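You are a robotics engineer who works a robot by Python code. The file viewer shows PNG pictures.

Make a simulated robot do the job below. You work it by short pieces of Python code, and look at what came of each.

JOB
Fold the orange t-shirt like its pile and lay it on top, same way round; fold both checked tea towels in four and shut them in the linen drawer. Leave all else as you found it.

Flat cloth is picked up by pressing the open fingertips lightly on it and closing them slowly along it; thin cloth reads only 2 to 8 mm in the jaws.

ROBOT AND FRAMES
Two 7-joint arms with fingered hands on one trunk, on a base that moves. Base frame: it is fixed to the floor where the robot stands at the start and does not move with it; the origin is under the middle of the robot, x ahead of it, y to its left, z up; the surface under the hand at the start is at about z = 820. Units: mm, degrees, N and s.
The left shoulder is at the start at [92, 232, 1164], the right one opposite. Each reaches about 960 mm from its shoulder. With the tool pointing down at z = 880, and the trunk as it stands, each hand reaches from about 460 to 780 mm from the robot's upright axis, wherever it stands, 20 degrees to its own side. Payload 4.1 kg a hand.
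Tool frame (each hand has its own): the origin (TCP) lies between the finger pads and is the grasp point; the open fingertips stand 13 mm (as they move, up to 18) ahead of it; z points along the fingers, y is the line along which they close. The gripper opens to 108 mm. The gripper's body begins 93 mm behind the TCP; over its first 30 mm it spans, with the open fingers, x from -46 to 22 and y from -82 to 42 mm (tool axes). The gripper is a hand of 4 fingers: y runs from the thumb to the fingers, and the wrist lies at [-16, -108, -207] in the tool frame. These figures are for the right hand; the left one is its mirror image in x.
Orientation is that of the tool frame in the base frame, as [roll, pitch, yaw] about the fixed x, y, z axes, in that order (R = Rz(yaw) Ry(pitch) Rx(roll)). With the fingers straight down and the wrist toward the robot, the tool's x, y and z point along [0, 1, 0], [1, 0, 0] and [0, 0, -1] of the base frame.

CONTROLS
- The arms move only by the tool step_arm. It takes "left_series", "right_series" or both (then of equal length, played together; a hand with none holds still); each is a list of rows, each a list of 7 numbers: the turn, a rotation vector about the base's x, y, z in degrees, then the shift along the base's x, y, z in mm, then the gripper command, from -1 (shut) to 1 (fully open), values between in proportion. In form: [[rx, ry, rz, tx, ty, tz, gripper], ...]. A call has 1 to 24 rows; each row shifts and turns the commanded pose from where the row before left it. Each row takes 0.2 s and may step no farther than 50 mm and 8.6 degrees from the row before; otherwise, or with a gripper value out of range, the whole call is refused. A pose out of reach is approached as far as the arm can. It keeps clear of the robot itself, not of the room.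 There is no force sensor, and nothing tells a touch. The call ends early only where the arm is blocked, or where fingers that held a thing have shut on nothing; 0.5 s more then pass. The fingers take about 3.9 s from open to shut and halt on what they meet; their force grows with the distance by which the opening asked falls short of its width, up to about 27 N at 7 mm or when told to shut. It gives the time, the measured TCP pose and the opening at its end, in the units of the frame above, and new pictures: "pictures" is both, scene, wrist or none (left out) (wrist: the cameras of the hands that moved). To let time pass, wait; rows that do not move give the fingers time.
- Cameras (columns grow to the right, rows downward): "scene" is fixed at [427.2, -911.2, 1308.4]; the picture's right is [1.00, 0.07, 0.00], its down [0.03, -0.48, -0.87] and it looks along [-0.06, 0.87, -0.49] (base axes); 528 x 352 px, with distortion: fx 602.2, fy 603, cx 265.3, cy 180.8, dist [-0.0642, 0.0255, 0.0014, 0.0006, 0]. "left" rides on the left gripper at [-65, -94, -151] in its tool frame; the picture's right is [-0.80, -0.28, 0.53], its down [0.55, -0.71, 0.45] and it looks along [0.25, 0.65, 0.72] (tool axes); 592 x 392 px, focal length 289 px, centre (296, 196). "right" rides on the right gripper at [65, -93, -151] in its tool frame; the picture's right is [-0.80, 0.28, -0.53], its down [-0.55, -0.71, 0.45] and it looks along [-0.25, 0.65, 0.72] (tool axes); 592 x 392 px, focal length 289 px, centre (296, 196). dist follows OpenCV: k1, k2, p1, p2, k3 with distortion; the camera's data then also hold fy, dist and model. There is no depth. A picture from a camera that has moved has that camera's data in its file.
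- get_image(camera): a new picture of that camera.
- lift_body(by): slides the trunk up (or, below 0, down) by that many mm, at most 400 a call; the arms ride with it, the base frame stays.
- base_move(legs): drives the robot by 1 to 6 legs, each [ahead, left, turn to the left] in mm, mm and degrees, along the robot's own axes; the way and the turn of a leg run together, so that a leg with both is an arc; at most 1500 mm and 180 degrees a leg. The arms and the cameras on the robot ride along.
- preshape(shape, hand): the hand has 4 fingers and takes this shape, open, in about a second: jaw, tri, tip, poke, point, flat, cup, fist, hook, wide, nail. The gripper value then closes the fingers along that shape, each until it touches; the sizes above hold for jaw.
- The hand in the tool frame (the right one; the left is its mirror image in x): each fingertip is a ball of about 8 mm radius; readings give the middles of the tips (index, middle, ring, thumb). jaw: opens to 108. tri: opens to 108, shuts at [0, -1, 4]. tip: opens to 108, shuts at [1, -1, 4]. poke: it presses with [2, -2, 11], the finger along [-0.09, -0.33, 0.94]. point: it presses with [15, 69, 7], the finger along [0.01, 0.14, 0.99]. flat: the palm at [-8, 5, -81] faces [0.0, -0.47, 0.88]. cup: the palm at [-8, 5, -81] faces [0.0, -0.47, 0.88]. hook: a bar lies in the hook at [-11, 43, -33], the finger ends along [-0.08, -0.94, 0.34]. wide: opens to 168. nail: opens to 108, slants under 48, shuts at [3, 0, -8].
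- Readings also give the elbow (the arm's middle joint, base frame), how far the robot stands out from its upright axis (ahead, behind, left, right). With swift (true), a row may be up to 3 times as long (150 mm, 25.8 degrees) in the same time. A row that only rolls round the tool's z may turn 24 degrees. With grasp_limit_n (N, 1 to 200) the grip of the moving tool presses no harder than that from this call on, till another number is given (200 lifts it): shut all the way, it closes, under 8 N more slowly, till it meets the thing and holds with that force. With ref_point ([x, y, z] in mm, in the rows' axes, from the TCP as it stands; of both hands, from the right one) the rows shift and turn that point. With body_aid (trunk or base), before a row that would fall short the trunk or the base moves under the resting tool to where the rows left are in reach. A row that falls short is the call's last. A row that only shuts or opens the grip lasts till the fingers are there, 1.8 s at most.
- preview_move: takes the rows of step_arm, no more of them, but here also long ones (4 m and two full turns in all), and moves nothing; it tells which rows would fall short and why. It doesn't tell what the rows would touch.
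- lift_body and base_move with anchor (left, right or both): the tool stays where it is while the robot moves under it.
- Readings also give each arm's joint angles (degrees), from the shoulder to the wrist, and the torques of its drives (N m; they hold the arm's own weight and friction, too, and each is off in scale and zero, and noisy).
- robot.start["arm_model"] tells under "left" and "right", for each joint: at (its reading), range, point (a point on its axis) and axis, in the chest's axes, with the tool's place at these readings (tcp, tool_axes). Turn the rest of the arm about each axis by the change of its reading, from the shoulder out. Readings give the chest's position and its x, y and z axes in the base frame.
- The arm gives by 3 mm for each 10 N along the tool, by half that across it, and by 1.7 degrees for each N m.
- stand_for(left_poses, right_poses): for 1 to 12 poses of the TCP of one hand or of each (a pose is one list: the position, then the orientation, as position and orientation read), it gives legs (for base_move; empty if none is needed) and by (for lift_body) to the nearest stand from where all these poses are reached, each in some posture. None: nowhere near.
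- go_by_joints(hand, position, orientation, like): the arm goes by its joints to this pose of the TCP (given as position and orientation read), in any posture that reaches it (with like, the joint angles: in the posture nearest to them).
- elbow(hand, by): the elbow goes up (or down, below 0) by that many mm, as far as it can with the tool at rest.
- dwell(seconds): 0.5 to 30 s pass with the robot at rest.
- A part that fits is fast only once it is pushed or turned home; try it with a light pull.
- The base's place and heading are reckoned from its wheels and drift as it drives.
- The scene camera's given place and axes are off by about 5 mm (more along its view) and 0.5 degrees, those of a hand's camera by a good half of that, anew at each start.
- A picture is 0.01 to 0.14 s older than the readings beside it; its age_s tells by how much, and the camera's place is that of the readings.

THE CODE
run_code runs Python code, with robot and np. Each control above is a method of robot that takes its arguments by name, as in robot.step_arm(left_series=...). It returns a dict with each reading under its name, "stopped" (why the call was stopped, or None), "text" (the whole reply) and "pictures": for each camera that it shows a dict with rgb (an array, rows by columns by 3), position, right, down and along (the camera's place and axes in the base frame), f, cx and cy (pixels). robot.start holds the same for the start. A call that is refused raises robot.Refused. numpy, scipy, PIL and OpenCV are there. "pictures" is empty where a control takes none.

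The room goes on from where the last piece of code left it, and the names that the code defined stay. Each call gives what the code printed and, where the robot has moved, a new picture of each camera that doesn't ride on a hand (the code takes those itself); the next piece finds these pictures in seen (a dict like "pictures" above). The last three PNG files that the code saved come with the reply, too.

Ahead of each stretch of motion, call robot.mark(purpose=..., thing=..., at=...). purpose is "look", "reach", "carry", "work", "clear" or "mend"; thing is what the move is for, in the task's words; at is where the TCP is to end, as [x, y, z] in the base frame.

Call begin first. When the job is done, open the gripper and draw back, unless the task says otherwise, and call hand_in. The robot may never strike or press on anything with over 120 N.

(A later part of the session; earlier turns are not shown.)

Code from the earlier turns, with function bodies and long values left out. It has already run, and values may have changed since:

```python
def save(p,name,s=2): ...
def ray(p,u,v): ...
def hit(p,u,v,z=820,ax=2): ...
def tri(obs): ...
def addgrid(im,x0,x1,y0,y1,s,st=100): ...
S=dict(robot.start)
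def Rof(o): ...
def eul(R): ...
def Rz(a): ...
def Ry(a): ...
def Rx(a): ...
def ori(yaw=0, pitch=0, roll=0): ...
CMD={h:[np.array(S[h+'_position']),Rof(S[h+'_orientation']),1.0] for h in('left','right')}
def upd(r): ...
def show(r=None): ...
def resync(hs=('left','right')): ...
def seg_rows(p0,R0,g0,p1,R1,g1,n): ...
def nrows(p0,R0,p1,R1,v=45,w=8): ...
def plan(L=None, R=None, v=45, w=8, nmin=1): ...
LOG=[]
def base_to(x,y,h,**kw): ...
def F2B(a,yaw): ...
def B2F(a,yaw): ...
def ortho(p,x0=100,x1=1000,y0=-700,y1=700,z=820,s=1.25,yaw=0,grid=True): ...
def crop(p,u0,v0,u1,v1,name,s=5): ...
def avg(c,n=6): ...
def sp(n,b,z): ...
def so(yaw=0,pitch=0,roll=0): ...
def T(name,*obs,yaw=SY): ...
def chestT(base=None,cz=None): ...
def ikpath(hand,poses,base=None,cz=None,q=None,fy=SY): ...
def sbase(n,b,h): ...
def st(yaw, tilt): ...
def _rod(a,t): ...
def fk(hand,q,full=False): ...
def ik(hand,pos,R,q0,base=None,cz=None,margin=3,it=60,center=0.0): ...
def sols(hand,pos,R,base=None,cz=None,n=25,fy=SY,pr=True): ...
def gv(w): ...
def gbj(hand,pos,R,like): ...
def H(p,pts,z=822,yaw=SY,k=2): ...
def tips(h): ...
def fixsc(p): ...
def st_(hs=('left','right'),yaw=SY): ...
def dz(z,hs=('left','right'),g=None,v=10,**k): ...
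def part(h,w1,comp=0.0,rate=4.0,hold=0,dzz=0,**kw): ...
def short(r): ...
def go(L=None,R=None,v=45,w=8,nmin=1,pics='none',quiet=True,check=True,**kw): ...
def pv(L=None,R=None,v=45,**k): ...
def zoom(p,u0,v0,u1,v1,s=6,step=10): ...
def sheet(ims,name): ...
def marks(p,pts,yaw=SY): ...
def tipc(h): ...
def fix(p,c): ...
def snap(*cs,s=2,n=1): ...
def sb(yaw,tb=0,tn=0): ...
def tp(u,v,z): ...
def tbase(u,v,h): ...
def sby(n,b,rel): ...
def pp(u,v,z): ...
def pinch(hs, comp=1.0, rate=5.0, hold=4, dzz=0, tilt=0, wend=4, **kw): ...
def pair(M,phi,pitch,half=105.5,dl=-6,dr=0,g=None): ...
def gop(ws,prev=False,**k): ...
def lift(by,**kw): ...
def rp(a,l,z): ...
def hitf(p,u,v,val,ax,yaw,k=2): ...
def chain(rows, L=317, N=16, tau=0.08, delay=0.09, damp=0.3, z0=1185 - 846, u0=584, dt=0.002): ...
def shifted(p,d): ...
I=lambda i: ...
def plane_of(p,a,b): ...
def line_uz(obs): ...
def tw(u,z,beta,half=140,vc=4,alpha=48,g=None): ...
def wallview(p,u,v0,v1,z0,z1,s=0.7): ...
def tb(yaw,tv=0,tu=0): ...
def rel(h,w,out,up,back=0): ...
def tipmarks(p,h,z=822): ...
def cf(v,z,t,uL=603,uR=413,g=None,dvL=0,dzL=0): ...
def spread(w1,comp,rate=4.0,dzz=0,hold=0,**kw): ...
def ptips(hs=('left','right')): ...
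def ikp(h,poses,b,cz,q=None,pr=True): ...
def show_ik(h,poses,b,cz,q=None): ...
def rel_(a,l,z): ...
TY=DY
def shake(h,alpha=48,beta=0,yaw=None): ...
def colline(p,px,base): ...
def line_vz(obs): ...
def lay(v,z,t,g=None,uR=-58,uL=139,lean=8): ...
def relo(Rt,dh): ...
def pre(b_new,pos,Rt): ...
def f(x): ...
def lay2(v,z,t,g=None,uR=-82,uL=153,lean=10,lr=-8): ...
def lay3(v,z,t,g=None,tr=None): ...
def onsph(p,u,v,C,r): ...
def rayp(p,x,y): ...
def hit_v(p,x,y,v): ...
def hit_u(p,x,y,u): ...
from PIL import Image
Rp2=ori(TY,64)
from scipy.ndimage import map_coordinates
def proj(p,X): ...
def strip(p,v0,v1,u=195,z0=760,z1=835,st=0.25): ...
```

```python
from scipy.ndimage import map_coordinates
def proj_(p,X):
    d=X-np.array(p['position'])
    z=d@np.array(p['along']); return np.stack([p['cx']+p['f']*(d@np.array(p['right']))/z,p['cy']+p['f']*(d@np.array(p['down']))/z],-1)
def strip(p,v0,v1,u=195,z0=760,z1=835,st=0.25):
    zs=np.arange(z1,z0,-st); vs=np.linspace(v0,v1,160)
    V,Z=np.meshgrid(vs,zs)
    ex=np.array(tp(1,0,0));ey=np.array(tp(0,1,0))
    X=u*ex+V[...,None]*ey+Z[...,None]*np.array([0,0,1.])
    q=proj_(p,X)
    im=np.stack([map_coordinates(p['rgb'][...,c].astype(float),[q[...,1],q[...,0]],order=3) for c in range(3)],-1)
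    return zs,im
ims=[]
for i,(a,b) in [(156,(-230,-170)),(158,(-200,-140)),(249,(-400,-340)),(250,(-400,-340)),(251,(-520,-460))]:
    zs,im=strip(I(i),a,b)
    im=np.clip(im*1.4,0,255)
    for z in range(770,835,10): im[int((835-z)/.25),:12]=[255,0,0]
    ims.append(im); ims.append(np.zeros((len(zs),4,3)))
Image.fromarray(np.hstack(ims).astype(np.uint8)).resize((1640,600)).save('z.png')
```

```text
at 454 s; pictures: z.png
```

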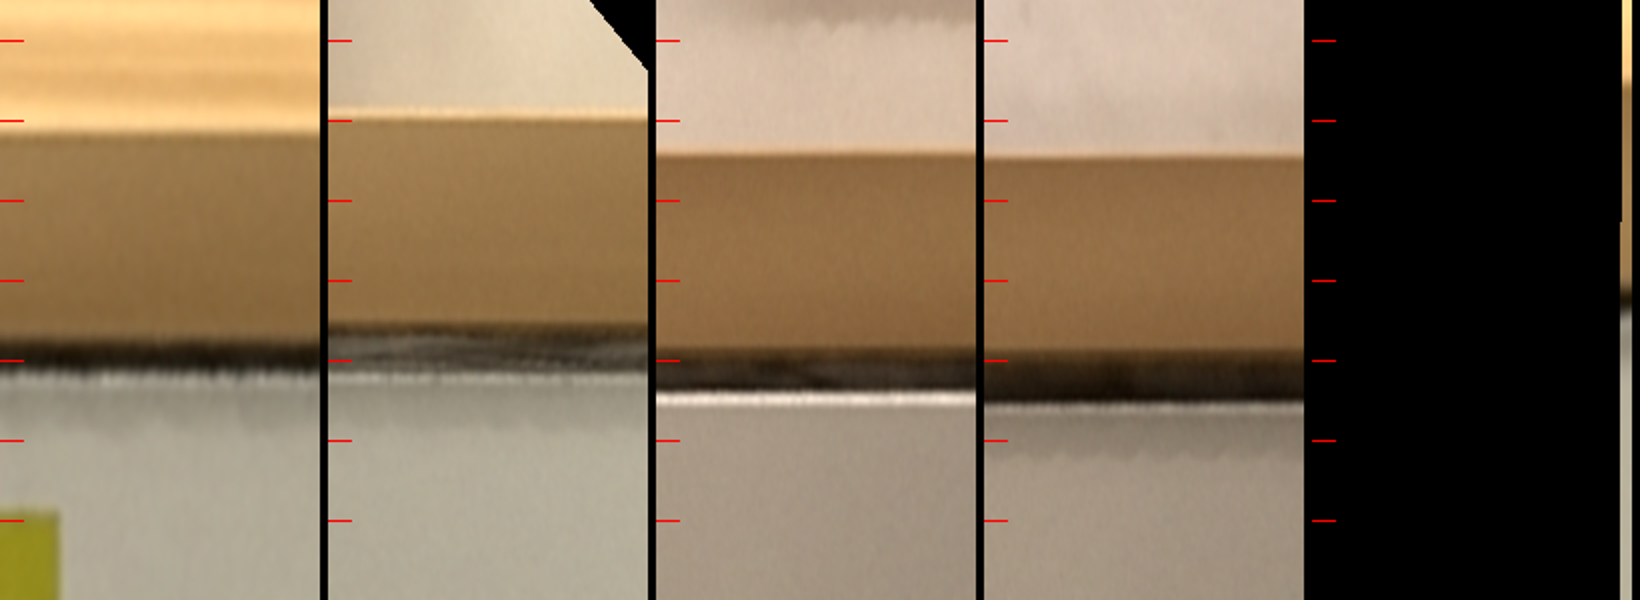

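```python
robot.mark(purpose='clear', thing='linen drawer', at=[float(x) for x in tp(50,-270,810)])
Rr=CMD['right'][1]
go(L=[(tp(150,-270,755),Rp2,-1),(tp(50,-270,810),ori(TY,45),1)],
   R=[(tp(-75,-465,885),Rr,0),(tp(-75,-465,885),Rr,1)],v=22,w=5,nmin=3)
show()
snap('left','scene',n=3)
```

```text
t 456.7 stopped: None base [-609.6, -248.4, -26.2] chest z 1212.6
  left [-13.3, -273.7, 809.8] [135.1, 0.1, 76.5] w 102.5 q [-9.4, 21.4, -29.9, 108.4, -65.4, -44.1, 82.8] elb [-424.0, 63.0, 852.0]
  right [-181.0, -433.6, 885.2] [-179.9, -4.1, 163.5] w 103.4 q [58.5, 39.3, -66.1, 120.1, 81.3, -60.2, -13.4] elb [-425.0, -791.0, 1085.0]
LOG 252 left
LOG 253 scene
at 457 s; pictures: scene, left.png, scene.png
```

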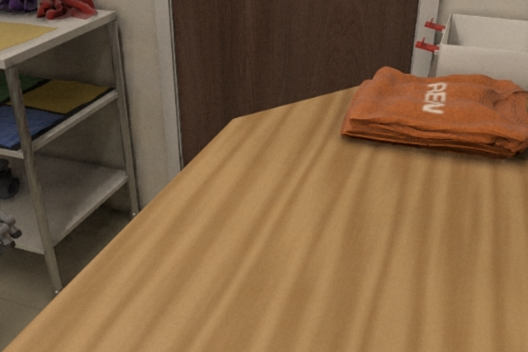

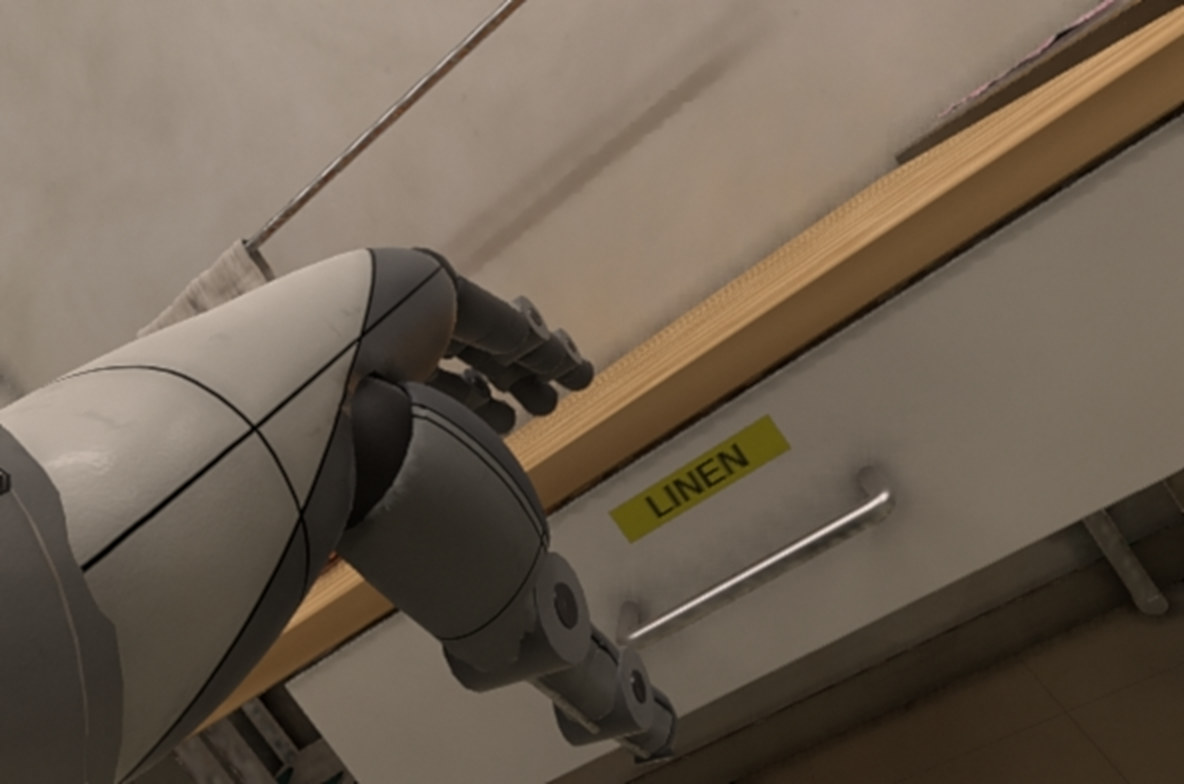

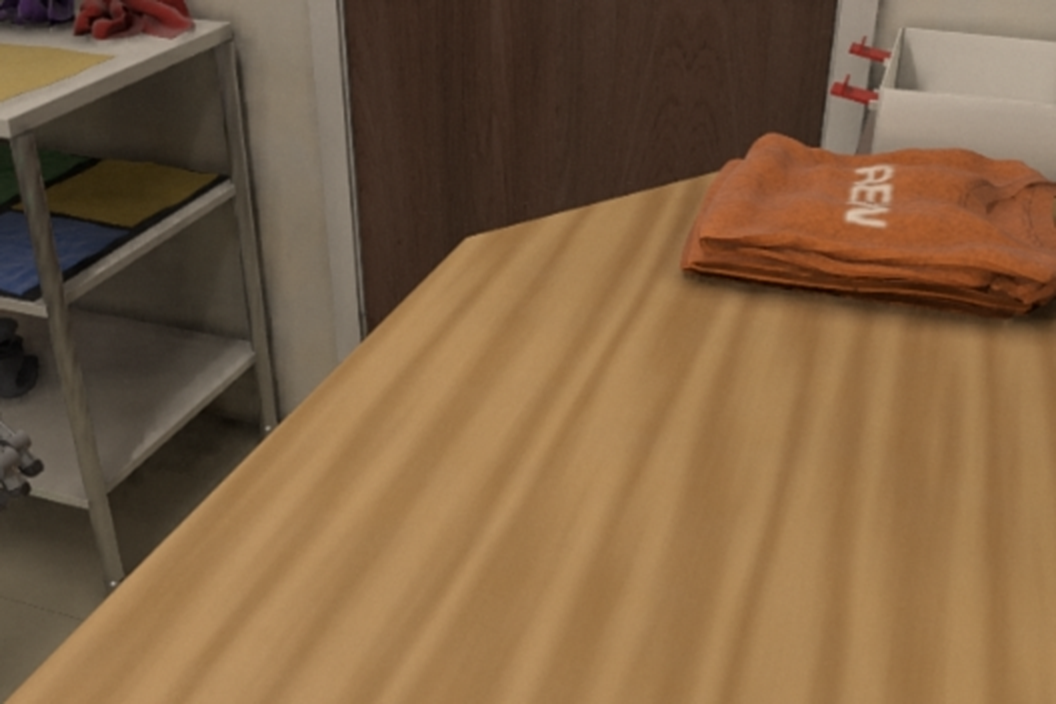

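```python
ims=[]
for i,(a,b) in [(156,(-230,-170)),(250,(-400,-340)),(252,(-400,-340))]:
    zs,im=strip(I(i),a,b)
    im=np.clip(im*1.4,0,255)
    for z in range(770,835,10): im[int((835-z)/.25),:12]=[255,0,0]
    ims.append(im); ims.append(np.zeros((len(zs),4,3)))
Image.fromarray(np.hstack(ims).astype(np.uint8)).resize((984,600)).save('z.png')
a=robot.start['pictures']['scene']['rgb']; b=robot.get_image(camera='scene')['pictures']['scene']['rgb']
Image.fromarray(np.hstack([a,b]).astype(np.uint8)).resize((1584,528)).save('cmp.png')
snap('right',n=3)
```

```text
LOG 254 right
at 457 s; pictures: z.png, cmp.png, right.png
```

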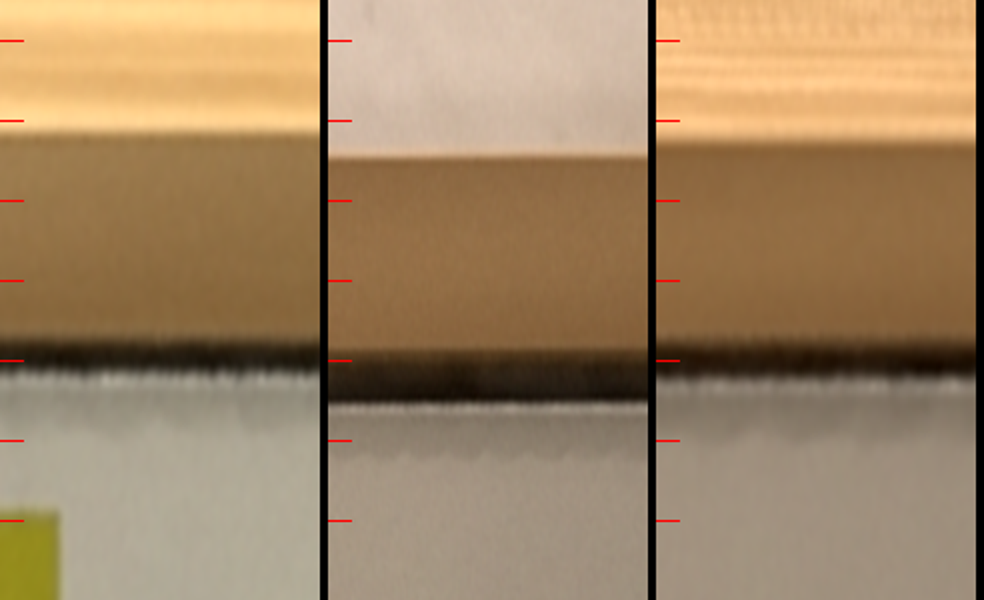

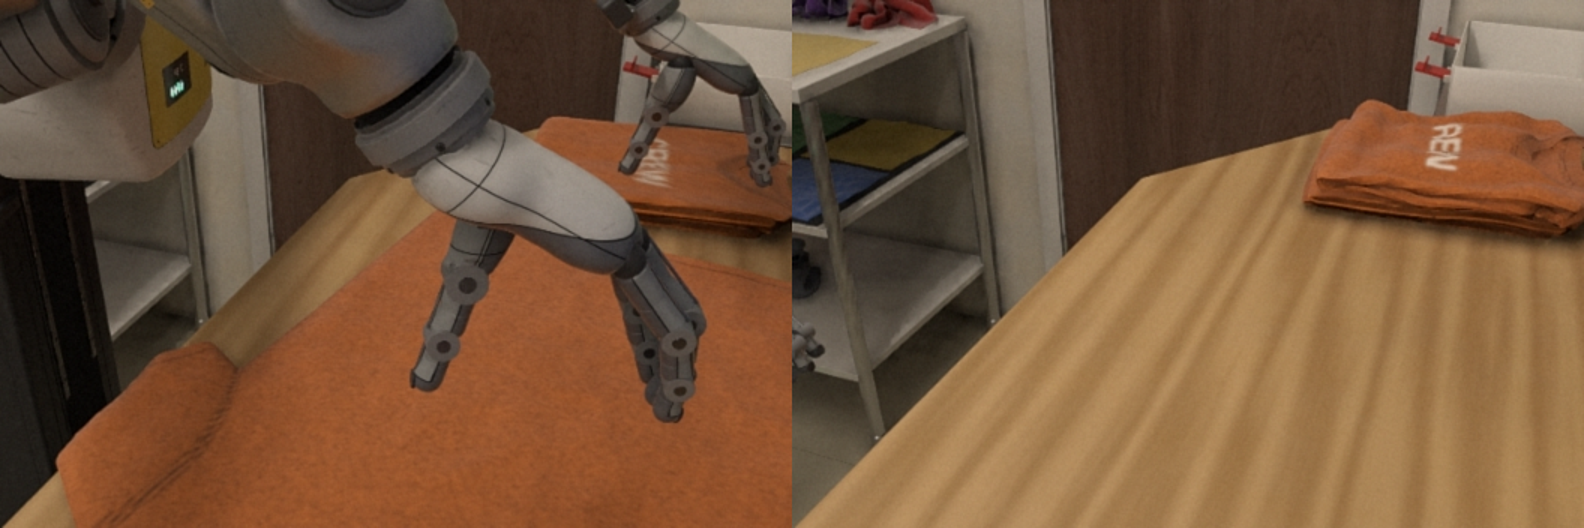

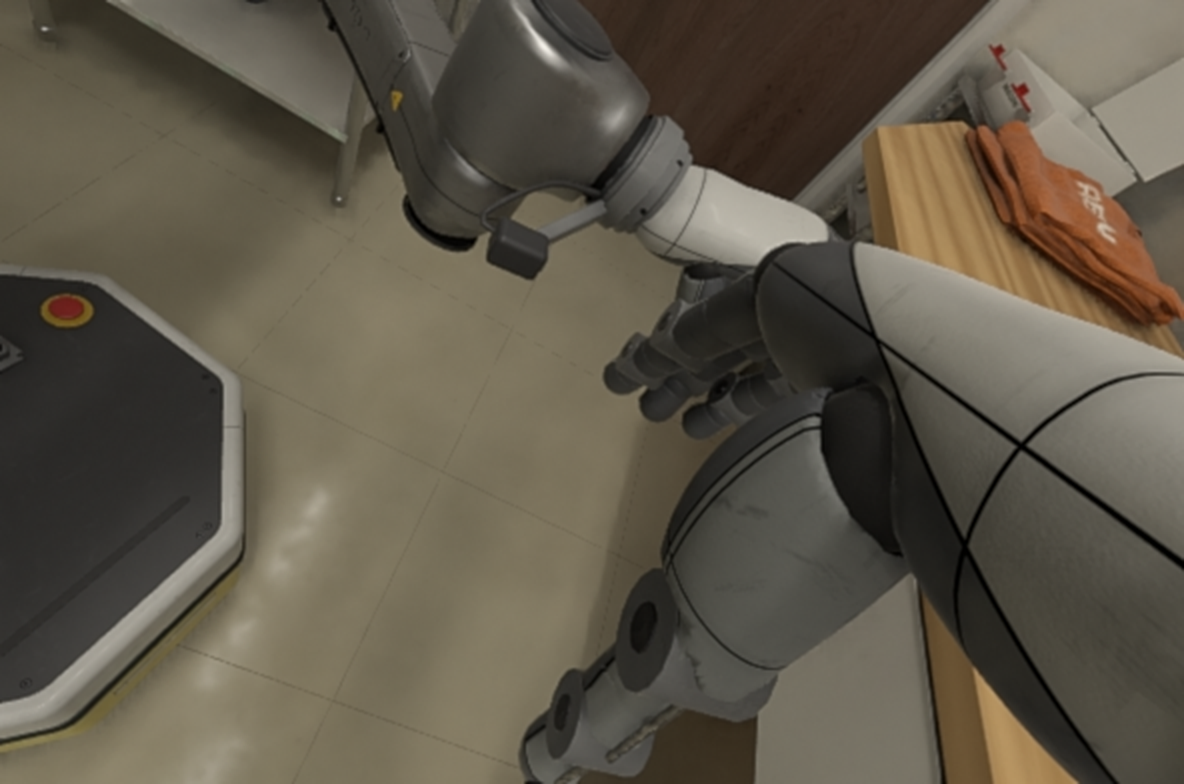

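Request:
hand_in()

```text
Handed in.
```

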